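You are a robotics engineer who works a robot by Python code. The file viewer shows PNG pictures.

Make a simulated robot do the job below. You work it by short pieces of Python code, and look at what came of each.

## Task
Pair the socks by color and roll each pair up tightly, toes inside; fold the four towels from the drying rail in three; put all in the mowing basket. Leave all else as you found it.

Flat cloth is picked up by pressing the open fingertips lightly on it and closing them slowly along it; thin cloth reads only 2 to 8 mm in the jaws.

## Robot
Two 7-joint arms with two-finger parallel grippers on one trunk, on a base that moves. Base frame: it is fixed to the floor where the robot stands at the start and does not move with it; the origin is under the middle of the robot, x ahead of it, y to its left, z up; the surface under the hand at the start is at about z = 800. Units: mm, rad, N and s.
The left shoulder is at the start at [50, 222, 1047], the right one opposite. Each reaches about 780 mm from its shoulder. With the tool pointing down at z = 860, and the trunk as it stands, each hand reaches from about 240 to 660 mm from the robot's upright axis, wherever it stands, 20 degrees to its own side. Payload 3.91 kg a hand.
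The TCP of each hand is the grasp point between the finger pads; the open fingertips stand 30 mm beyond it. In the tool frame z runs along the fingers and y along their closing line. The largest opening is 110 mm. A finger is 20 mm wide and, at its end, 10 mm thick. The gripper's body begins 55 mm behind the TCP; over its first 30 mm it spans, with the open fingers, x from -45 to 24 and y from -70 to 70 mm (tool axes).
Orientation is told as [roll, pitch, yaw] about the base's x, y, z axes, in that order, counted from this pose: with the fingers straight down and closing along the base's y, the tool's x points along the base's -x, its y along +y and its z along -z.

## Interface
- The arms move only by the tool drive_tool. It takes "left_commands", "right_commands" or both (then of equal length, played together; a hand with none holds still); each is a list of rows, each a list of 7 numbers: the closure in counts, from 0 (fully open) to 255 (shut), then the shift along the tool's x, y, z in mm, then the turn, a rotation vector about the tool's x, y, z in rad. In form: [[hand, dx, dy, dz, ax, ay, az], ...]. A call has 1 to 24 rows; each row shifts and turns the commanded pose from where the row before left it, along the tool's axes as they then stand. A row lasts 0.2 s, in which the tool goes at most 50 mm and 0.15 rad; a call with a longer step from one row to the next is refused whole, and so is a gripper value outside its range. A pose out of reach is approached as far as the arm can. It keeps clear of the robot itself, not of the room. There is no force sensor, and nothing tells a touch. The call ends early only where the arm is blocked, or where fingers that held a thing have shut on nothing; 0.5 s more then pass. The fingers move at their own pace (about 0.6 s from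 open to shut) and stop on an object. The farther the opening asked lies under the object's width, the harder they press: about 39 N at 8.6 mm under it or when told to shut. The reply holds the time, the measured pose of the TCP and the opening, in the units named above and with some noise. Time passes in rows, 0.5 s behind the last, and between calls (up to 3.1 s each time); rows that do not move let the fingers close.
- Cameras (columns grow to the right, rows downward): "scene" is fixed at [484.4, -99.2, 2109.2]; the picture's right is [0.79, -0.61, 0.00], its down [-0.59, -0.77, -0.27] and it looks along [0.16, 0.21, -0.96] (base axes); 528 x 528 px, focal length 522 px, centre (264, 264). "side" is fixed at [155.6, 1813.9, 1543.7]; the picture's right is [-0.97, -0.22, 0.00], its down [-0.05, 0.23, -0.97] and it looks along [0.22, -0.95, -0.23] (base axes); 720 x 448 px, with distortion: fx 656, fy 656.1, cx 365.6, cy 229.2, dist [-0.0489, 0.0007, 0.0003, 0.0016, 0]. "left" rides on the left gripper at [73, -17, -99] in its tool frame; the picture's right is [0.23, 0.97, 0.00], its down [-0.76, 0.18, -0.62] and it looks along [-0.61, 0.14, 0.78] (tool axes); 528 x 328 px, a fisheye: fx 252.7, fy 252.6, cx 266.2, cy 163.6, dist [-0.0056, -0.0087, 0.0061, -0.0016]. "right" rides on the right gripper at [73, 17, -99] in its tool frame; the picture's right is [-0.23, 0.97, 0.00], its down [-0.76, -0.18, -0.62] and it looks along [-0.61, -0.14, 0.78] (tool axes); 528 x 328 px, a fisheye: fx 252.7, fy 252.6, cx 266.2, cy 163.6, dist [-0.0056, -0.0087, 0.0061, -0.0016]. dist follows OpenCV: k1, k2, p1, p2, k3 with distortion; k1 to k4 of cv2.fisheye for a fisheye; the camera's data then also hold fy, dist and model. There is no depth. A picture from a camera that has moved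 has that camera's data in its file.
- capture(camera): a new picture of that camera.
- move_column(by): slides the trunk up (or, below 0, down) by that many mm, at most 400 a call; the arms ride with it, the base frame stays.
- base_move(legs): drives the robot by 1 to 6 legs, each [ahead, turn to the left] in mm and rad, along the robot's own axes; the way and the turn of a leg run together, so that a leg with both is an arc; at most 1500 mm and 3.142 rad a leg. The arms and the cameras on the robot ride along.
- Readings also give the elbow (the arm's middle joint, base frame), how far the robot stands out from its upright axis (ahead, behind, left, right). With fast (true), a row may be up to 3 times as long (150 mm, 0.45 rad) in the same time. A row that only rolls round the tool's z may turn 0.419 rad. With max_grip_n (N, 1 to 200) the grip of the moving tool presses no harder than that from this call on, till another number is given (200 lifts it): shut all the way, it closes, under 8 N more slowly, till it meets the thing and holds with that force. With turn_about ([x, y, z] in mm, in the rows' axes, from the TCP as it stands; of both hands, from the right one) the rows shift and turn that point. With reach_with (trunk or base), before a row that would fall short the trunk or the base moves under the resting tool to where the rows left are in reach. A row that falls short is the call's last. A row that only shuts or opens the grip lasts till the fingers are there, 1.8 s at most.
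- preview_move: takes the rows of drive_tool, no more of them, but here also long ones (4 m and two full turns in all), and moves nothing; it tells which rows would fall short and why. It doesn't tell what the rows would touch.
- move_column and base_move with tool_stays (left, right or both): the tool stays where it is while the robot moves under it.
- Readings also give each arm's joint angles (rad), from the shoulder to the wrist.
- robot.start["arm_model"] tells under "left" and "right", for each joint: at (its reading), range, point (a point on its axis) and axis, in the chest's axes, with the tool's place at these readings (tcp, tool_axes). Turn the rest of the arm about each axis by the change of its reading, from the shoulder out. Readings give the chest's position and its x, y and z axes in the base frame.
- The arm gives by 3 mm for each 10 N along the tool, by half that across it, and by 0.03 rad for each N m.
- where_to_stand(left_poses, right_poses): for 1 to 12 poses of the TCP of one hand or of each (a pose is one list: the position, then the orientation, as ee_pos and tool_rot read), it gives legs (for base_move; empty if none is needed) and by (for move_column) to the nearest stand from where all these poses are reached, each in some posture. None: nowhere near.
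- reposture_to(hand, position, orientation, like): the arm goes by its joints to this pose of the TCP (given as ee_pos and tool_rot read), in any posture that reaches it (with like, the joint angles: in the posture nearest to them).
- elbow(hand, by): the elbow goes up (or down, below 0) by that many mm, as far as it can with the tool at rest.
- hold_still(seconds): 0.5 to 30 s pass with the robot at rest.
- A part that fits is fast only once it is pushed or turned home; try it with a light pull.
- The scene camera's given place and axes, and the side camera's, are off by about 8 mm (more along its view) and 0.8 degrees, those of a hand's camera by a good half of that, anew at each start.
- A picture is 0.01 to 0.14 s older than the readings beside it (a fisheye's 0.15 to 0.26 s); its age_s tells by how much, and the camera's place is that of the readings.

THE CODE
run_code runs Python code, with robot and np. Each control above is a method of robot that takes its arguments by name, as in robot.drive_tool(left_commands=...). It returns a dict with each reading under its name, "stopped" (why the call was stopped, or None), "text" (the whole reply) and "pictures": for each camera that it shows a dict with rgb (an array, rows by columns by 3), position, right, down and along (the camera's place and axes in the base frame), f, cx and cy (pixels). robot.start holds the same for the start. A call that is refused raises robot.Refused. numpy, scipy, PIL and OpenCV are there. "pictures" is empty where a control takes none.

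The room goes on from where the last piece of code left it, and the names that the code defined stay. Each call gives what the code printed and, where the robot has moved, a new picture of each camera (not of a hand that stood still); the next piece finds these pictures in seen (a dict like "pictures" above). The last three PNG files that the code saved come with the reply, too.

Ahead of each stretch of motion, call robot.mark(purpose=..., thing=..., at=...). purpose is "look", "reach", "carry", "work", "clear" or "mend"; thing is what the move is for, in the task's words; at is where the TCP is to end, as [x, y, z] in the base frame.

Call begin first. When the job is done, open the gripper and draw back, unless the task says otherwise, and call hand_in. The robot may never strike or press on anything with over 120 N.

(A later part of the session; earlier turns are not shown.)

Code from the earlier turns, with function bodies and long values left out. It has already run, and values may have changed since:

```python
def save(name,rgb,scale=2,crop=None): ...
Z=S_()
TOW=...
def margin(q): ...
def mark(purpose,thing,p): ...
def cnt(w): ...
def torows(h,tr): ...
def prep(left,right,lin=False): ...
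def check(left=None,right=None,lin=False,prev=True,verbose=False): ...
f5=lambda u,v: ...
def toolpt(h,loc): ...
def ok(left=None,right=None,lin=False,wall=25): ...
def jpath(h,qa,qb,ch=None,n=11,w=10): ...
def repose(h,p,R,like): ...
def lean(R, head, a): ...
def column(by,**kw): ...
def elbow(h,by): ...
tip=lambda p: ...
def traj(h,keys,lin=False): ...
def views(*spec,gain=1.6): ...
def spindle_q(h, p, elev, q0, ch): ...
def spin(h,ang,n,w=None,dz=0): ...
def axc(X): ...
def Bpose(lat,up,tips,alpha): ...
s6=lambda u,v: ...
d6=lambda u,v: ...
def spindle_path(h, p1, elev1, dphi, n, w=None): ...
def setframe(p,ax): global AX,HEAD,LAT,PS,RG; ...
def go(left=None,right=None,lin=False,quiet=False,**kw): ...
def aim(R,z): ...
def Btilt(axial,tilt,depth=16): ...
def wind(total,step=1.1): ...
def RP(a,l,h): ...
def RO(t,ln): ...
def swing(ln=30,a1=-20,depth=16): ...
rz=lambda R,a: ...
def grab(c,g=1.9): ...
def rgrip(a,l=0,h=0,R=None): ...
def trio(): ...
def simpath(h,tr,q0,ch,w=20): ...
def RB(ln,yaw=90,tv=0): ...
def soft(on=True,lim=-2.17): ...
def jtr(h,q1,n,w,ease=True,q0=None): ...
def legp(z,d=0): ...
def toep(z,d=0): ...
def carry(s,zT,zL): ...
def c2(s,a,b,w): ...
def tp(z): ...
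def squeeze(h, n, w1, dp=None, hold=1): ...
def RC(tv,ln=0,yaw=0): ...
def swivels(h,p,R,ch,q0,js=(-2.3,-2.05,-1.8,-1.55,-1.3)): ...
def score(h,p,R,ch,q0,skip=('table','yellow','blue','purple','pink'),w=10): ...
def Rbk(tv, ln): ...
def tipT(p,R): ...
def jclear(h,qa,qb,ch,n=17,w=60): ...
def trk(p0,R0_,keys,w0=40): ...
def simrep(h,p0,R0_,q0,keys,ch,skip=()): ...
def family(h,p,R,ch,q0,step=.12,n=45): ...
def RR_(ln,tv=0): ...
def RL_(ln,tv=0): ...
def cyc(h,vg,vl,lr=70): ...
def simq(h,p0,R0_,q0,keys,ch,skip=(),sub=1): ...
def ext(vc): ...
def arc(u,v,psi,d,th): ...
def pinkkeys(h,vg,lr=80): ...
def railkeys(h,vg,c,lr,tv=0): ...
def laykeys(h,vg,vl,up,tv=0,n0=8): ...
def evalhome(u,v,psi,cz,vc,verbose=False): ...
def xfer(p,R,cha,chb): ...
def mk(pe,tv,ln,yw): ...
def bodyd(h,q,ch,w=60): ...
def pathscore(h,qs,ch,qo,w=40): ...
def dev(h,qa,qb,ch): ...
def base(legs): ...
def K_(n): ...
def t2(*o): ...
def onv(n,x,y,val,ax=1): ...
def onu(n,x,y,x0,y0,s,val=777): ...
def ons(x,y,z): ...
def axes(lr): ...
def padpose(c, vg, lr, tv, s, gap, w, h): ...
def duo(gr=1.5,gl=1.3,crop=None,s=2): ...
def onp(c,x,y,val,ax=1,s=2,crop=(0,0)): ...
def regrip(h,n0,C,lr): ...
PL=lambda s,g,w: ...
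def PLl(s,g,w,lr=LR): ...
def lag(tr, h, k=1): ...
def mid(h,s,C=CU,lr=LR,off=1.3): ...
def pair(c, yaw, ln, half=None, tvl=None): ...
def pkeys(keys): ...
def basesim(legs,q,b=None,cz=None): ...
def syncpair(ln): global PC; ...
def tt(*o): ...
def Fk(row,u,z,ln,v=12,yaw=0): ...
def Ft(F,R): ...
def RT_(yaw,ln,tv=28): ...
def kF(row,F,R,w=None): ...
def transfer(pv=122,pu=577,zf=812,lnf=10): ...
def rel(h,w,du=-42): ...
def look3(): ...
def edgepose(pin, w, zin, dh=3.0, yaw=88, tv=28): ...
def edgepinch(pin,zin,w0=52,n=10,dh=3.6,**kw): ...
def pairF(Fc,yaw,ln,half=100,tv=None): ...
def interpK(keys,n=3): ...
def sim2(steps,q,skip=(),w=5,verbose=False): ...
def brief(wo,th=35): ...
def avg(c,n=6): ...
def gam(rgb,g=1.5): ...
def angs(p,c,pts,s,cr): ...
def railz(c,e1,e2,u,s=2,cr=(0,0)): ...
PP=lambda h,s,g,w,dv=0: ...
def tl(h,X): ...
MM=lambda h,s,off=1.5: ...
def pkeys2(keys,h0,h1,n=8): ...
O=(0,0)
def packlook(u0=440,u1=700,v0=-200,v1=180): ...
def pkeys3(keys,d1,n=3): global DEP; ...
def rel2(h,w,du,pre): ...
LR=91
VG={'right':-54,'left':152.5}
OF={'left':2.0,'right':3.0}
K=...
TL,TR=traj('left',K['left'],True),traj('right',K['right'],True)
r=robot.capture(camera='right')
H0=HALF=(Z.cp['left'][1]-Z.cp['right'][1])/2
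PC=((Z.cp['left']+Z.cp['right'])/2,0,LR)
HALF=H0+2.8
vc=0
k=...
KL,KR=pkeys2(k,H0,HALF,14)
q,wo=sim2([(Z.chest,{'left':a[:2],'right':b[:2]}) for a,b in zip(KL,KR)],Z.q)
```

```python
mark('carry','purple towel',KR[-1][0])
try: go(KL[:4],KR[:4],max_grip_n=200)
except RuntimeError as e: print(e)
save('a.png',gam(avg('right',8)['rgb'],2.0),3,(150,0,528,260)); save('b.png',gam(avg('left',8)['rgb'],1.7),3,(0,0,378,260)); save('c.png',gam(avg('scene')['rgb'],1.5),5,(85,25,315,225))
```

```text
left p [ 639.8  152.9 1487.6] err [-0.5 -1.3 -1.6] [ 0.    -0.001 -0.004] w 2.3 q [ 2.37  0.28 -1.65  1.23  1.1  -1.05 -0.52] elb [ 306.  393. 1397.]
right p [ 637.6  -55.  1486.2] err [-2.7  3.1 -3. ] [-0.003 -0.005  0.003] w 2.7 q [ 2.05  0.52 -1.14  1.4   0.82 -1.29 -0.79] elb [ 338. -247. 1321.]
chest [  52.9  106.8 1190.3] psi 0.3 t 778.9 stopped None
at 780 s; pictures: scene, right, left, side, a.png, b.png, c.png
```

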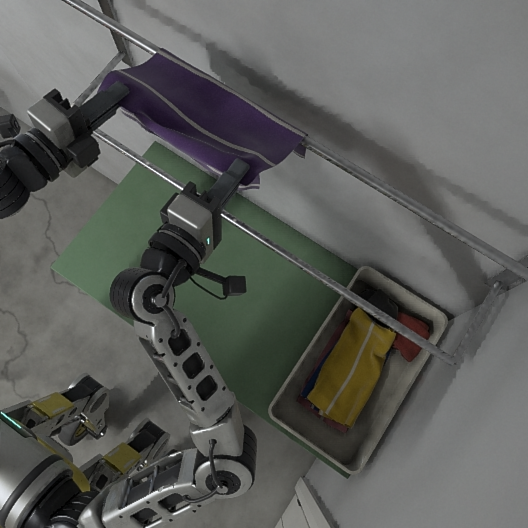

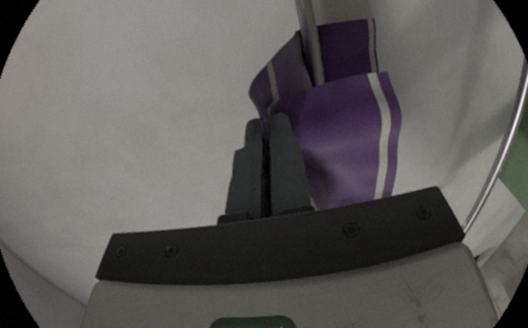

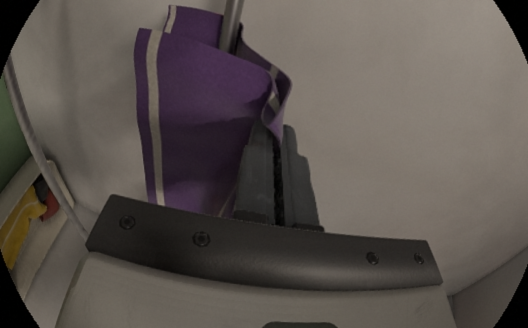

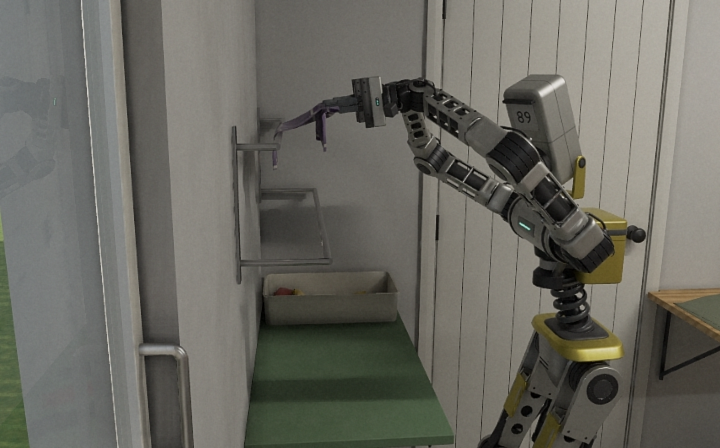

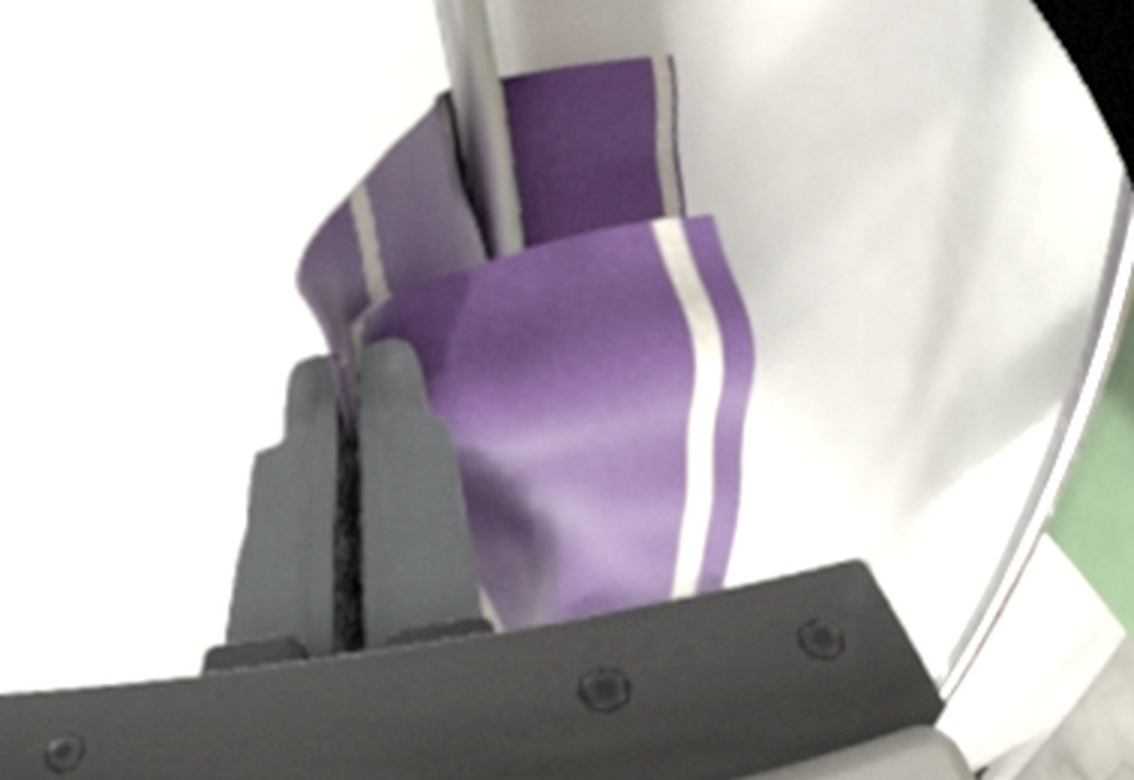

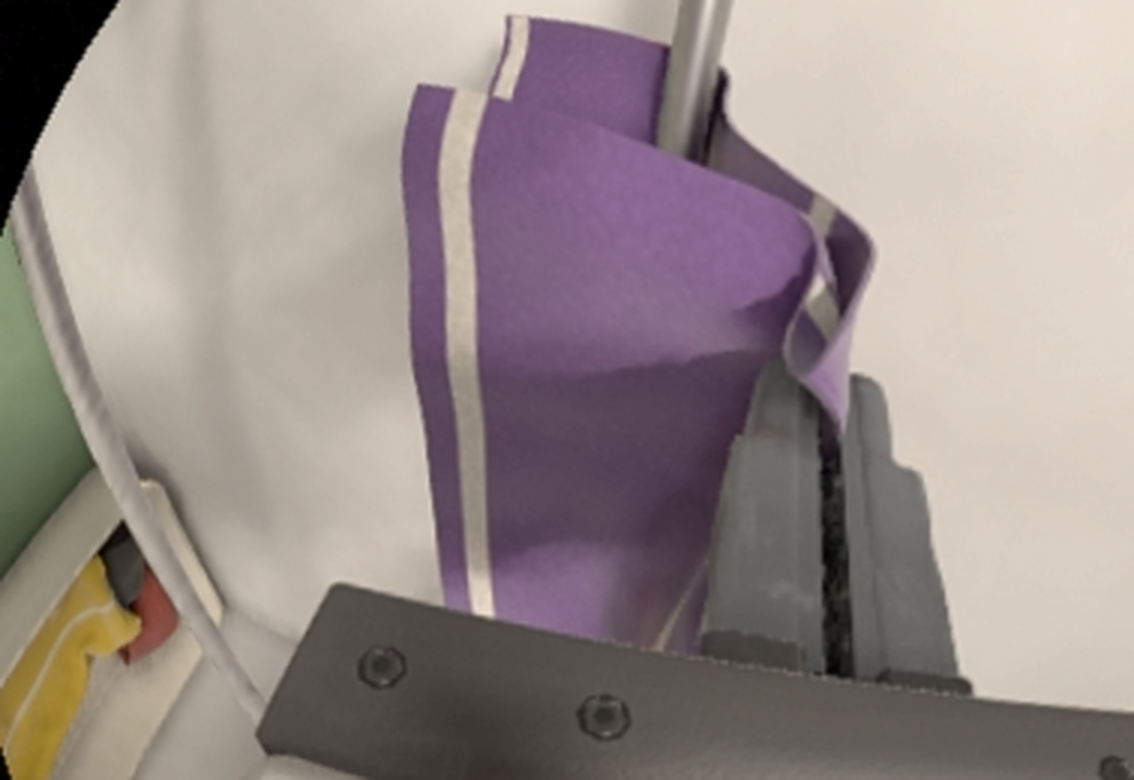

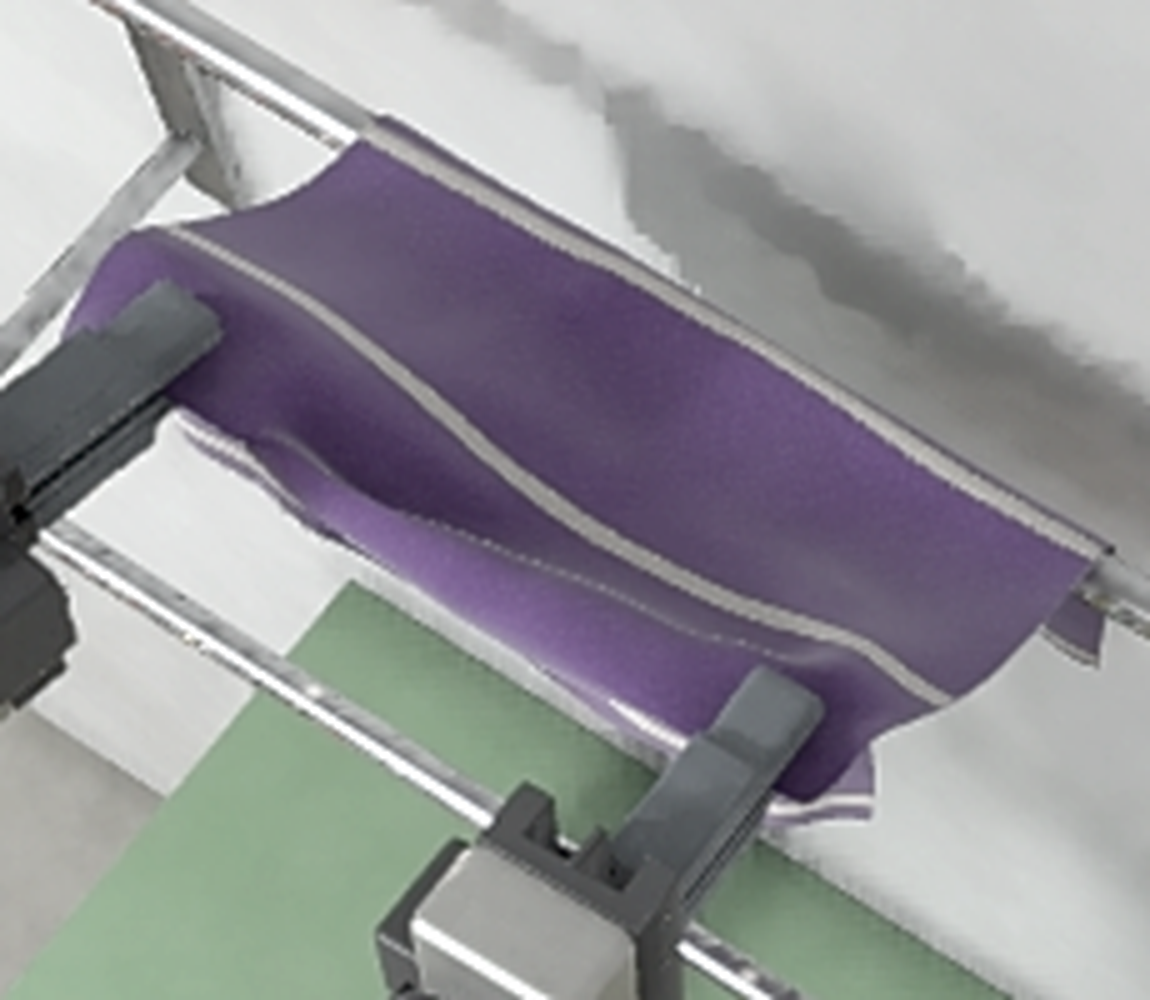

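```python
go(KL[4:],KR[4:]); PC=k[-1][1:]
duo(1.8,1.6); save('c.png',gam(avg('side')['rgb'],1.9),10,(345,230,425,375))
```

```text
left p [ 482.2  107.1 1081.6] err [-1.5 -1.1 -1.6] [ 0.002 -0.003  0.   ] w 2.3 q [ 2.03  0.32 -1.84  2.01  1.31 -1.24  0.17] elb [ 363.  406. 1313.]
right p [ 483.3 -107.5 1079.6] err [-0.3  0.7 -3.6] [-0.006 -0.009  0.004] w 2.7 q [ 1.49  1.1  -1.3   2.29  1.15 -1.5  -0.41] elb [ 258. -371. 1185.]
chest [  52.8  106.7 1190.8] psi 0.3 t 784.5 stopped None
at 786 s; pictures: scene, right, left, side, a.png, b.png, c.png
```

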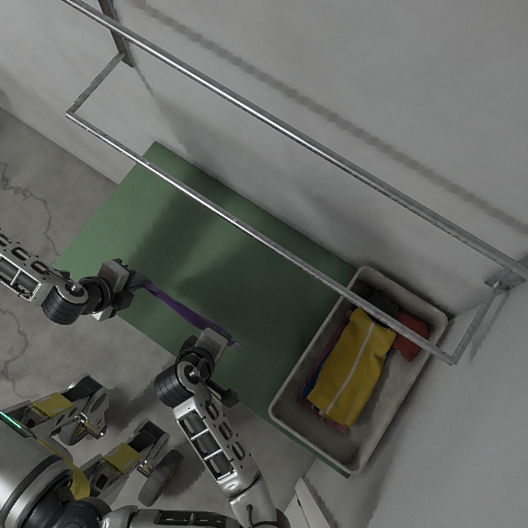

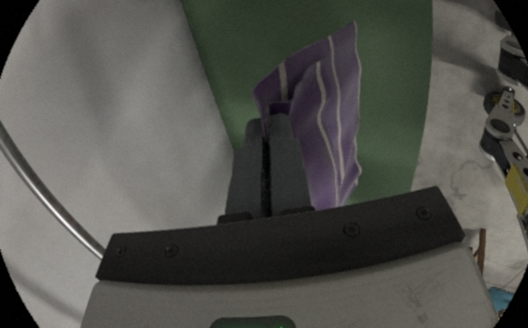

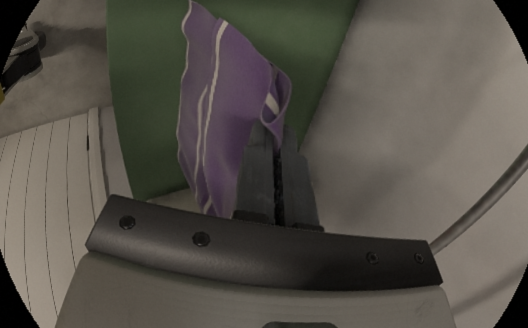

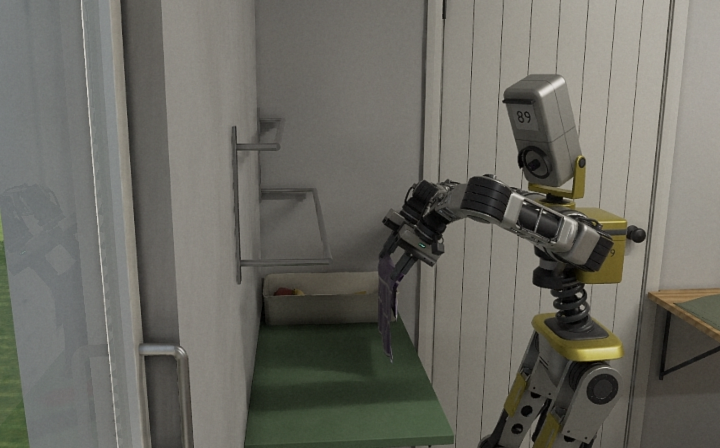

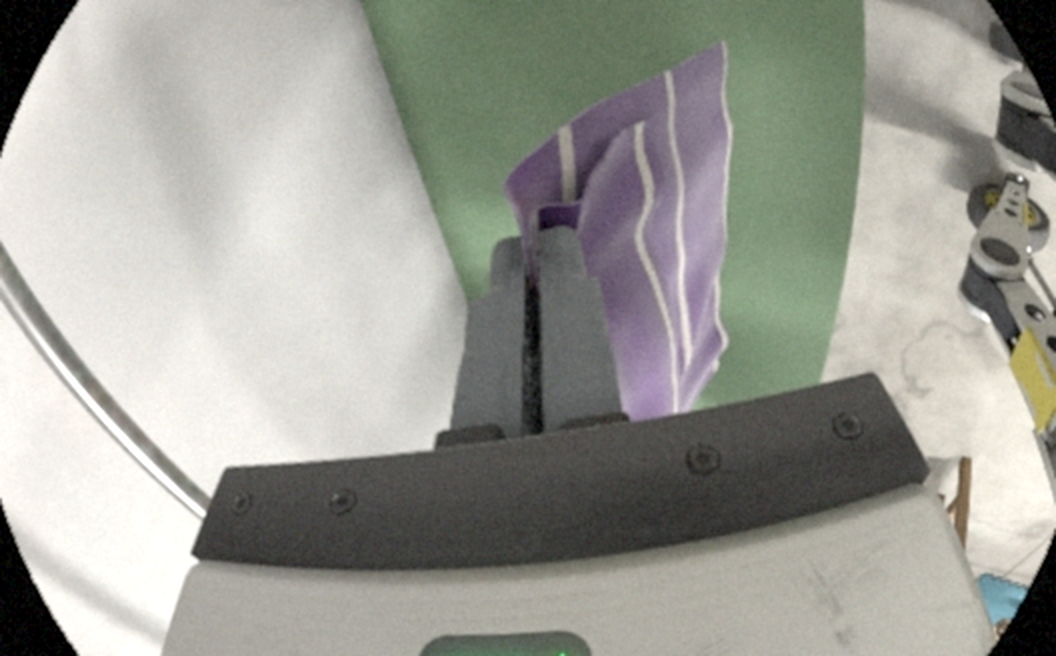

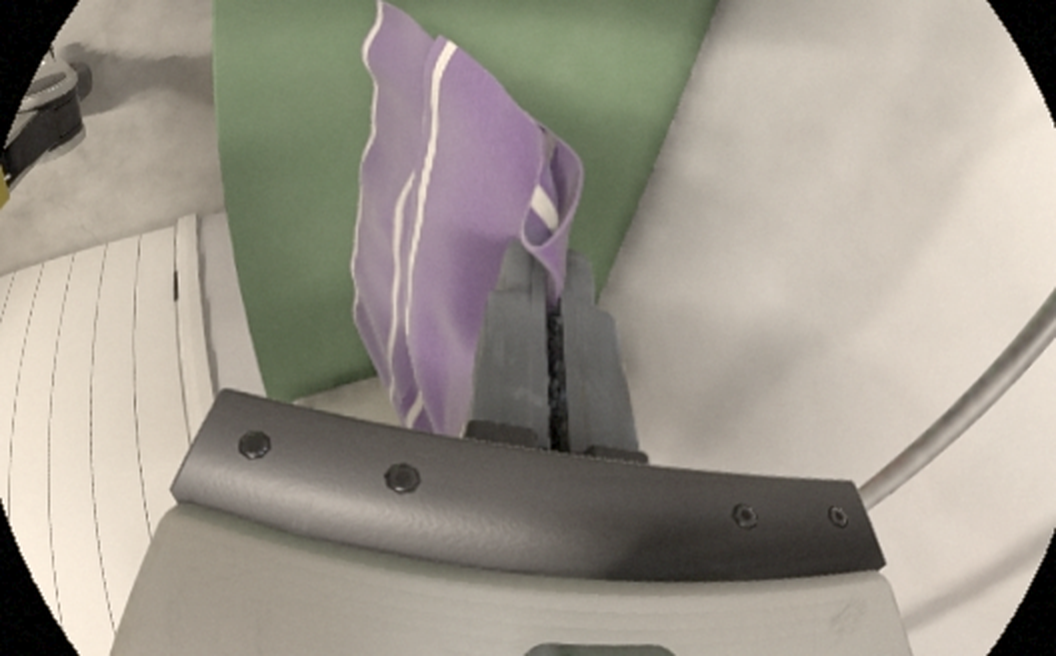

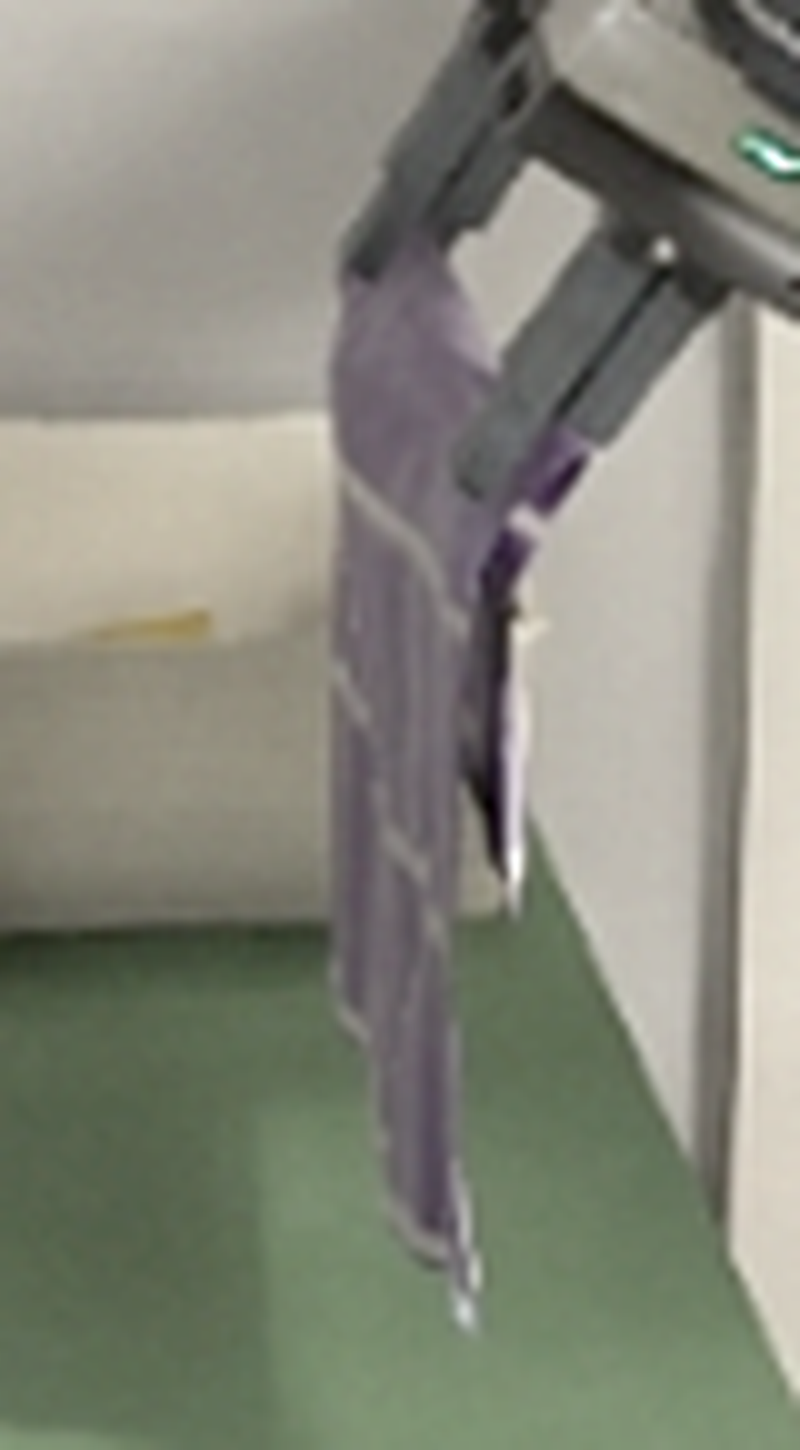

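```python
S10=(345,230)
print('L',tt(('left',379,1,2,O),('side',470,1335,10,S10)),'R',tt(('right',725,41,2,O),('side',335,1010,10,S10)),'R s4',tt(('right',669,72,2,O),('side',333,668,10,S10)),'R s3',tt(('right',565,127,2,O),('side',335,462,10,S10)))
print('L short',tt(('left',438,35,2,O),('side',514,915,10,S10)))
print([onp('side',470,1335,v,1,10,S10) for v in(135,145)],[onp('side',335,1010,v,1,10,S10) for v in(-120,-135)],[onp('side',490,505,107,1,10,S10),onp('side',372,285,-107,1,10,S10)])
print({h:(Z.p[h]+30*Z.R[h][:,2]).round() for h in VG})
```

```text
L (array([504.9, 143.9, 847.9]), [1.9, 1.9]) R (array([ 499.1, -127.3,  825.9]), [3.4, 3.4]) R s4 (array([ 501. , -130.8,  929.8]), [3.3, 3.3]) R s3 (array([ 509.6, -126.1,  997.5]), [5.3, 5.3])
L short (array([496.2, 150.1, 962.2]), [1.1, 1.1])
[array([501.7, 135. , 842.9]), array([503.3, 145. , 847.5])] [array([ 503.5, -120. ,  829.8]), array([ 501.5, -135. ,  823.8])] [array([ 496.5,  107. , 1054.1]), array([ 497.7, -107. , 1052.3])]
{'right': array([ 500., -107., 1055.]), 'left': array([ 498.,  104., 1057.])}
at 786 s; pictures: none, as the robot has not moved
```

```python
k=[Fk(2,505,1023,33,vc),Fk(4,531,1001,34,vc),Fk(9,603,935,35,vc),Fk(11,622,909,35,vc),Fk(14,600,887,39,vc)]
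KL,KR=pkeys3(k,{'left':7,'right':-6},2); ok(KL,KR)
mark('work','purple towel',Ft((530,-107,820),RR_(54)))
go(KL,KR); PC=k[-1][1:]
duo(1.8,1.6); save('c.png',gam(avg('side')['rgb'],2),12,(325,300,405,390))
```

```text
left n 14 step 22 mm 0.031 rad ikerr 0.0 marg 0.46 q [ 1.62  0.18 -2.1   1.59  0.8  -0.95  0.23] elb [ 397.  368. 1195.] {}
right n 14 step 20 mm 0.031 rad ikerr 0.0 marg 0.22 q [ 1.16  0.93 -1.49  1.89  0.64 -1.05 -0.39] elb [ 285. -340. 1114.] {}
arm-arm 134
every row is in reach
left p [584.  106.8 903.1] err [-1.5 -0.6 -1.8] [ 0.005  0.004 -0.001] w 2.3 q [ 1.61  0.18 -2.1   1.58  0.8  -0.96  0.22] elb [ 398.  367. 1193.]
right p [ 577.7 -107.5  911.6] err [ 0.3  0.8 -3.4] [-0.006 -0.001  0.003] w 2.7 q [ 1.15  0.92 -1.5   1.88  0.62 -1.05 -0.38] elb [ 286. -339. 1113.]
chest [  52.9  106.9 1191.3] psi 0.3 t 789.2 stopped None
at 789 s; pictures: scene, right, left, side, a.png, b.png, c.png
```

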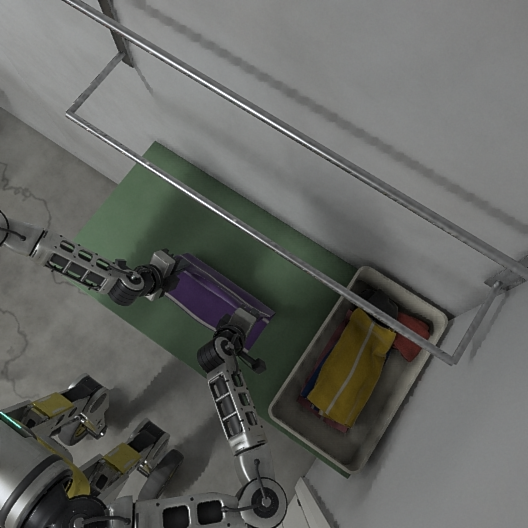

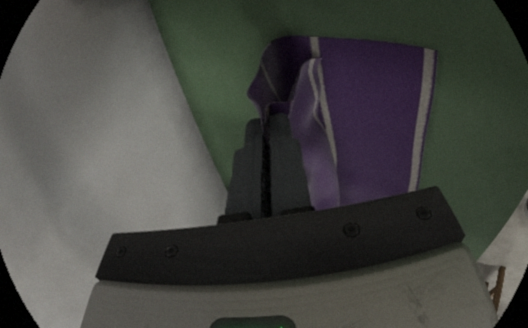

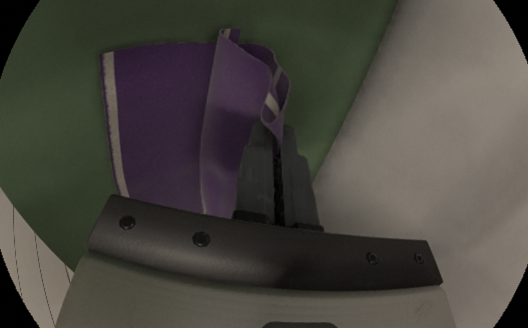

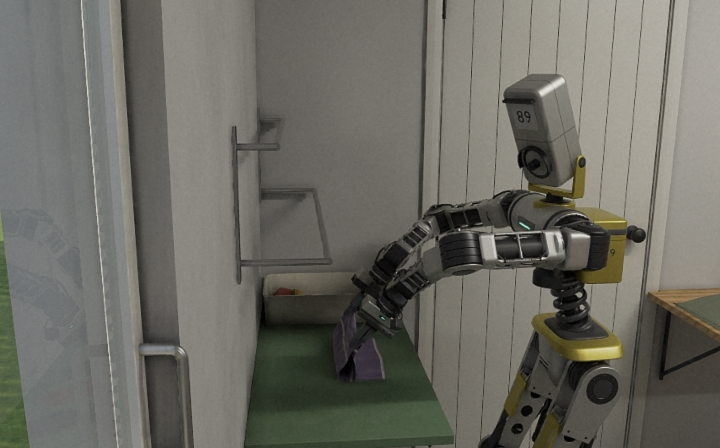

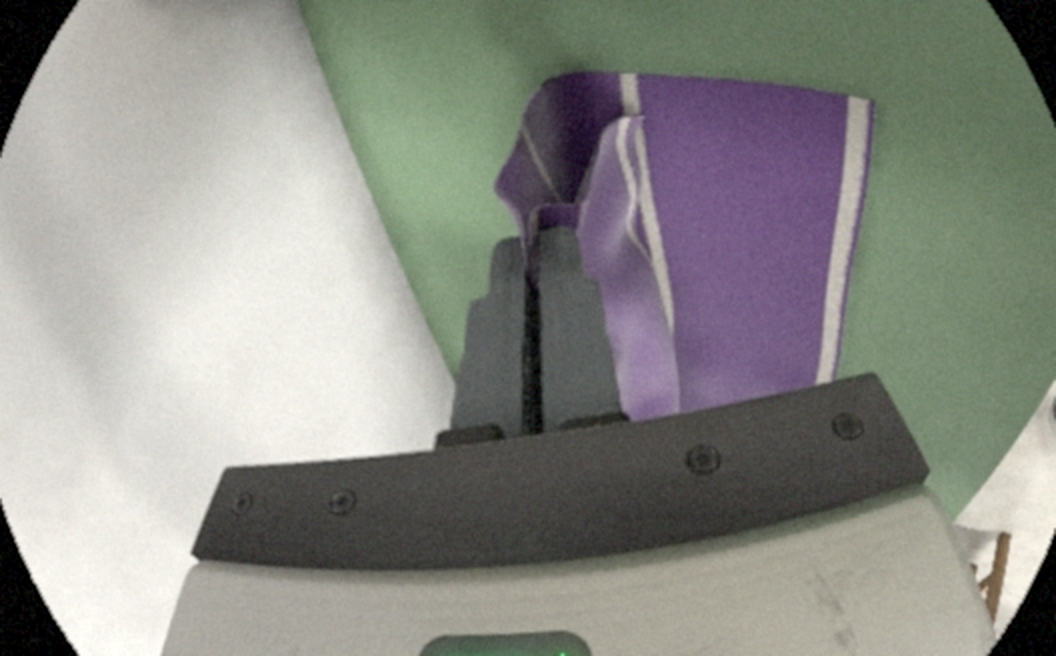

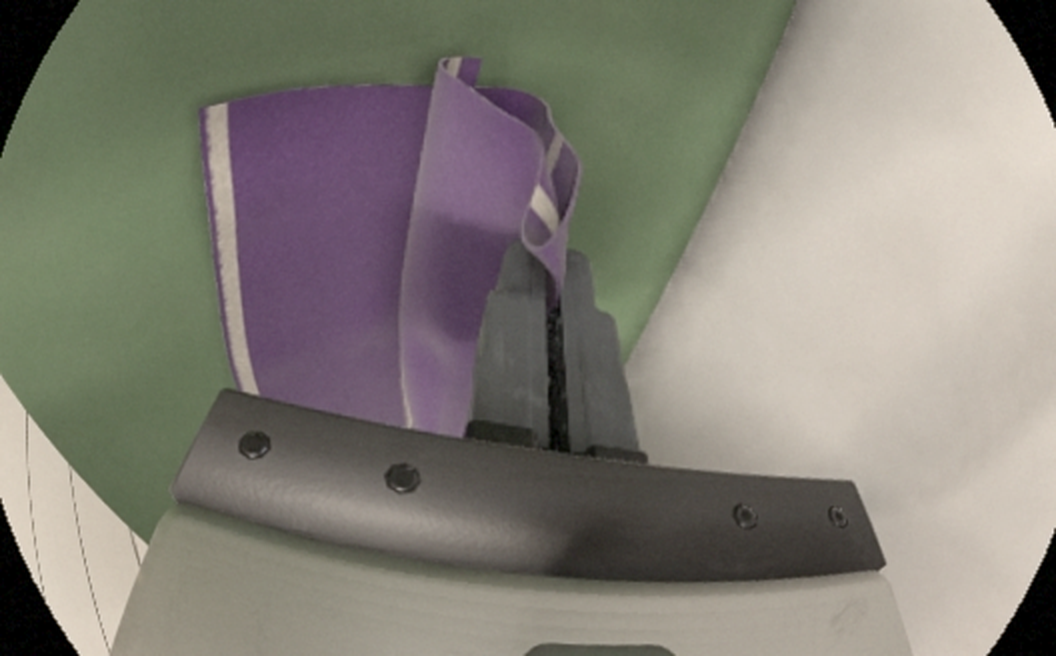

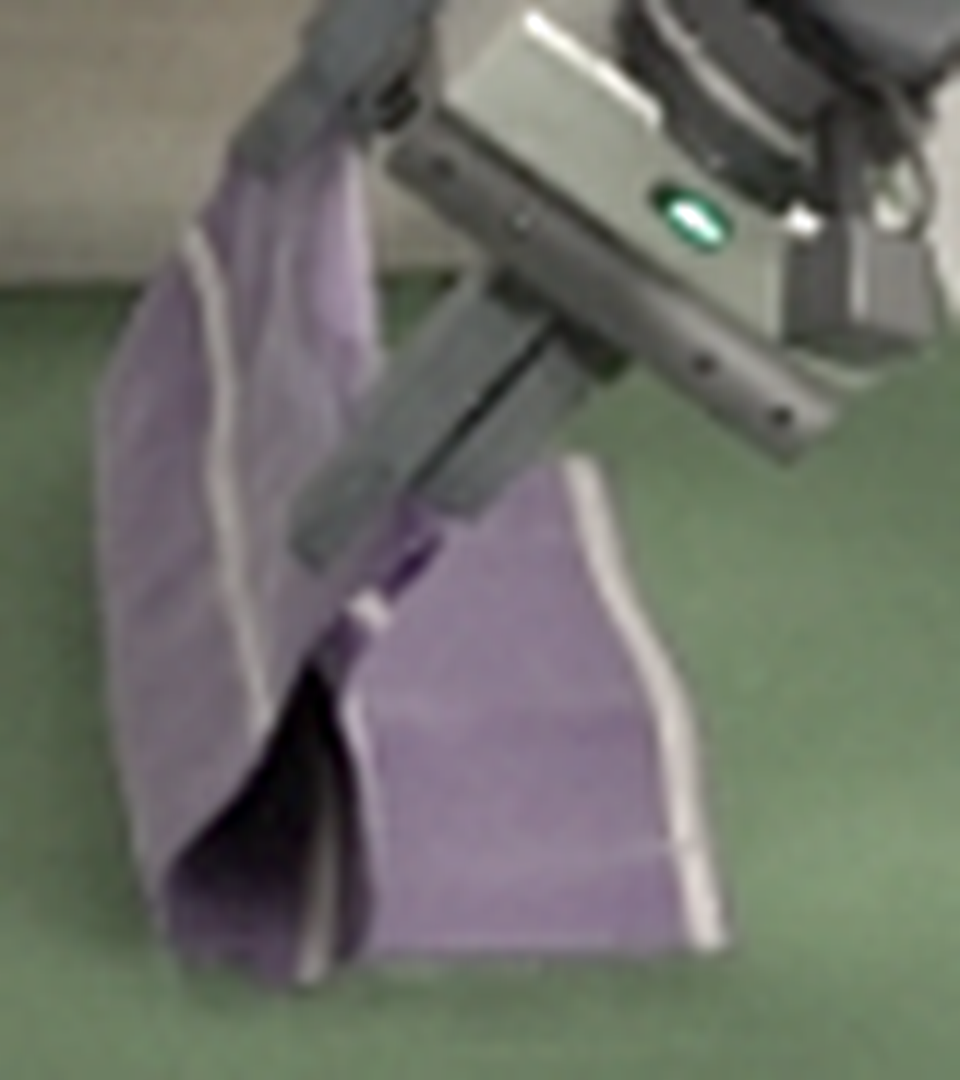

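```python
print('long hem',[onp('right',x,y,802,2) for x,y in((873,100),(855,250),(838,378))],[onp('left',x,y,802,2) for x,y in((201,108),(212,250),(233,385))])
print('s4',[onp('right',x,y,802,2) for x,y in((627,74),(655,250))])
print('short hem',[onp('right',x,y,z,2) for x,y,z in((643,117,804),(643,117,815),(640,220,804),(640,220,815))],[onp('left',x,y,804,2) for x,y in((480,60),(440,62),(402,290))])
print('root',onp('right',550,80,812,2),onp('left',540,97,812,2),onp('side',165,920,145,1,12,(325,300)),onp('side',728,948,145,1,12,(325,300)))
print({h:(Z.p[h]+30*Z.R[h][:,2]).round() for h in VG})
save('a.png',gam(avg('right',10)['rgb'],2.3),6,(230,20,380,220)); save('b.png',gam(avg('left',10)['rgb'],1.9),6,(170,15,320,220)); save('c.png',gam(avg('scene',10)['rgb'],1.9),8,(150,240,290,360))
```

```text
long hem [array([ 511.2, -138.5,  802. ]), array([512., -79., 802.]), array([506.9, -10.1, 802. ])] [array([518.5, 137.4, 802. ]), array([515.3,  82.8, 802. ]), array([508.6,   7.3, 802. ])]
s4 [array([ 606.5, -139.3,  802. ]), array([604. , -54.6, 802. ])]
short hem [array([ 601. , -121.5,  804. ]), array([ 594.6, -125.7,  815. ]), array([609.2, -71.1, 804. ]), array([602.3, -78.4, 815. ])] [array([620.1, 144.4, 804. ]), array([603. , 143.9, 804. ]), array([597.7,  34.8, 804. ])]
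root [ 638.  -139.8  812. ] [647.4 130.9 812. ] [637.7 145.  817. ] [518.8 145.  805.7]
{'right': array([ 597., -107.,  888.]), 'left': array([603., 104., 880.])}
at 789 s; pictures: a.png, b.png, c.png
```

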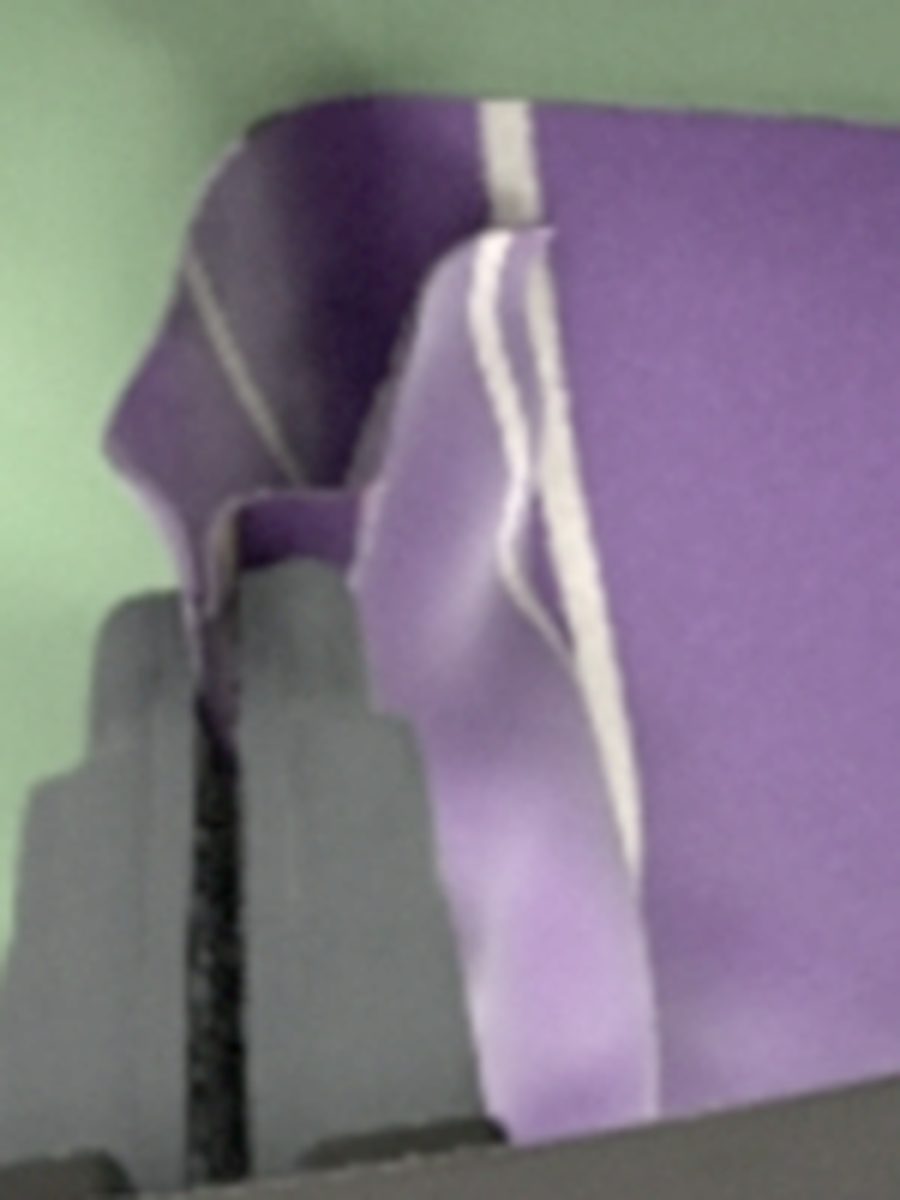

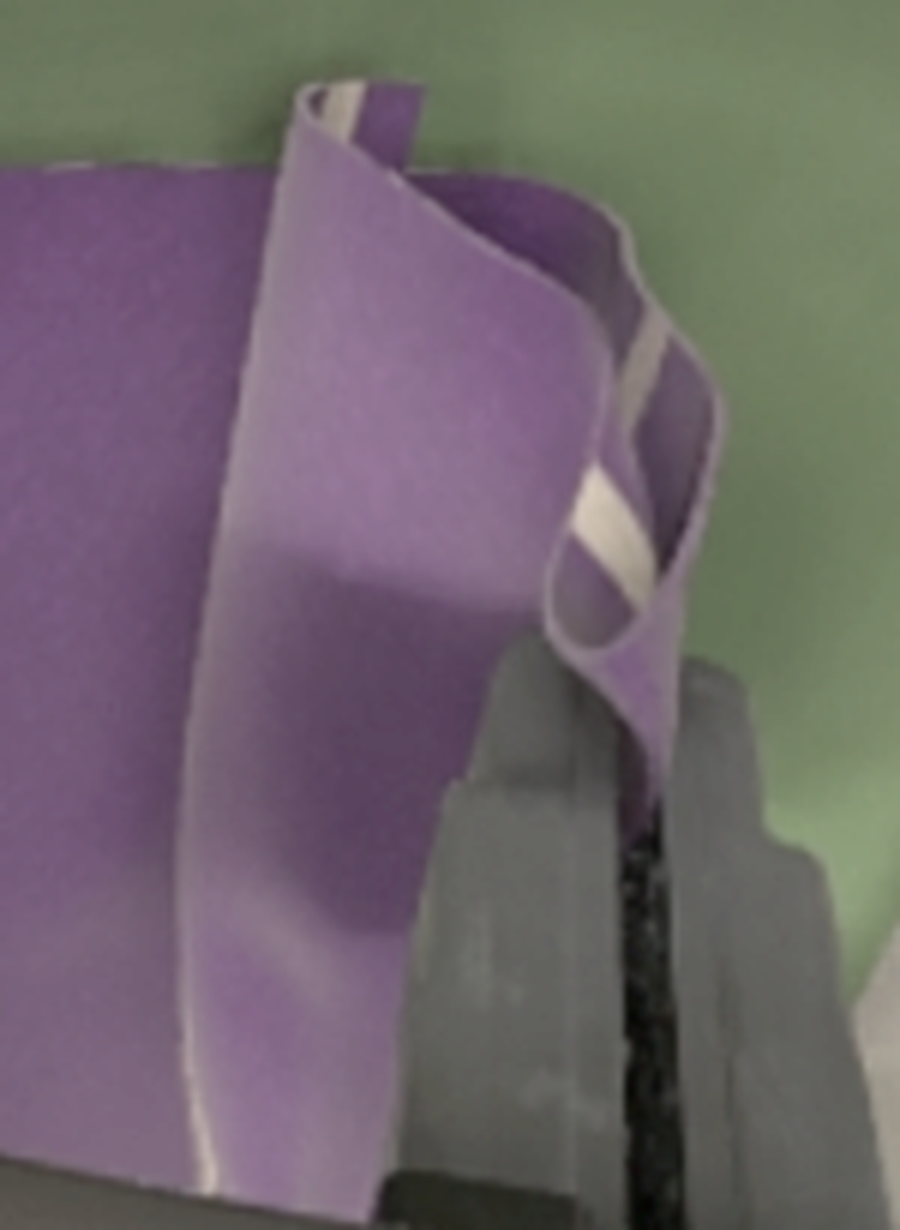

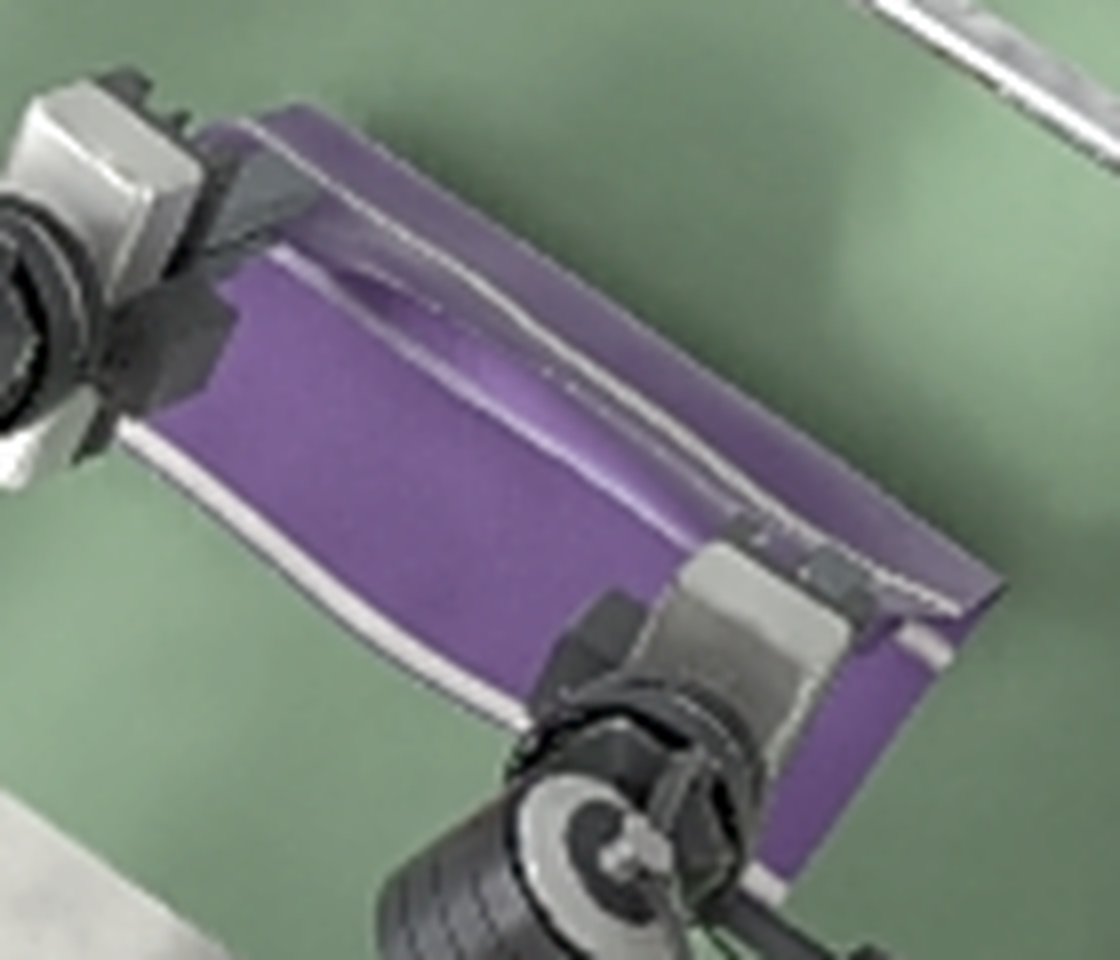

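```python
k=[Fk(3,574,863,46,vc,-1),Fk(6,548,837,52,vc,-1.5),Fk(8,536,824,55,vc,-1.5),Fk(9,533,821,55,vc,-1.5)]
KL,KR=pkeys3(k,{'left':1,'right':-1},9); ok(KL,KR)
go(KL,KR); PC=k[-1][1:]
packlook()
```

```text
left n 9 step 14 mm 0.046 rad ikerr 0.0 marg 0.32 q [ 1.38  0.14 -2.25  1.75  0.16 -1.28  0.65] elb [ 391.  358. 1123.] {'table': (14, 9)}
right n 9 step 15 mm 0.046 rad ikerr 0.0 marg 0.48 q [ 0.78  0.98 -1.56  2.02 -0.2  -1.04  0.11] elb [ 235. -350. 1062.] {'table': (15, 9)}
arm-arm 134
every row is in reach
left p [510.9 107.7 836.1] err [-1.2 -0.2 -1.5] [-0.001 -0.    -0.003] w 2.3 q [ 1.34  0.18 -2.2   1.75  0.13 -1.28  0.59] elb [ 386.  367. 1110.]
right p [ 505.6 -108.1  835.2] err [ 0.9  0.  -3.6] [-0.006 -0.005  0.003] w 2.7 q [ 0.79  0.97 -1.58  2.01 -0.21 -1.04  0.13] elb [ 236. -348. 1061.]
chest [  52.9  106.8 1190.8] psi 0.3 t 791.7 stopped None
at 792 s; pictures: scene, right, left, side, a.png, b.png, c.png
```

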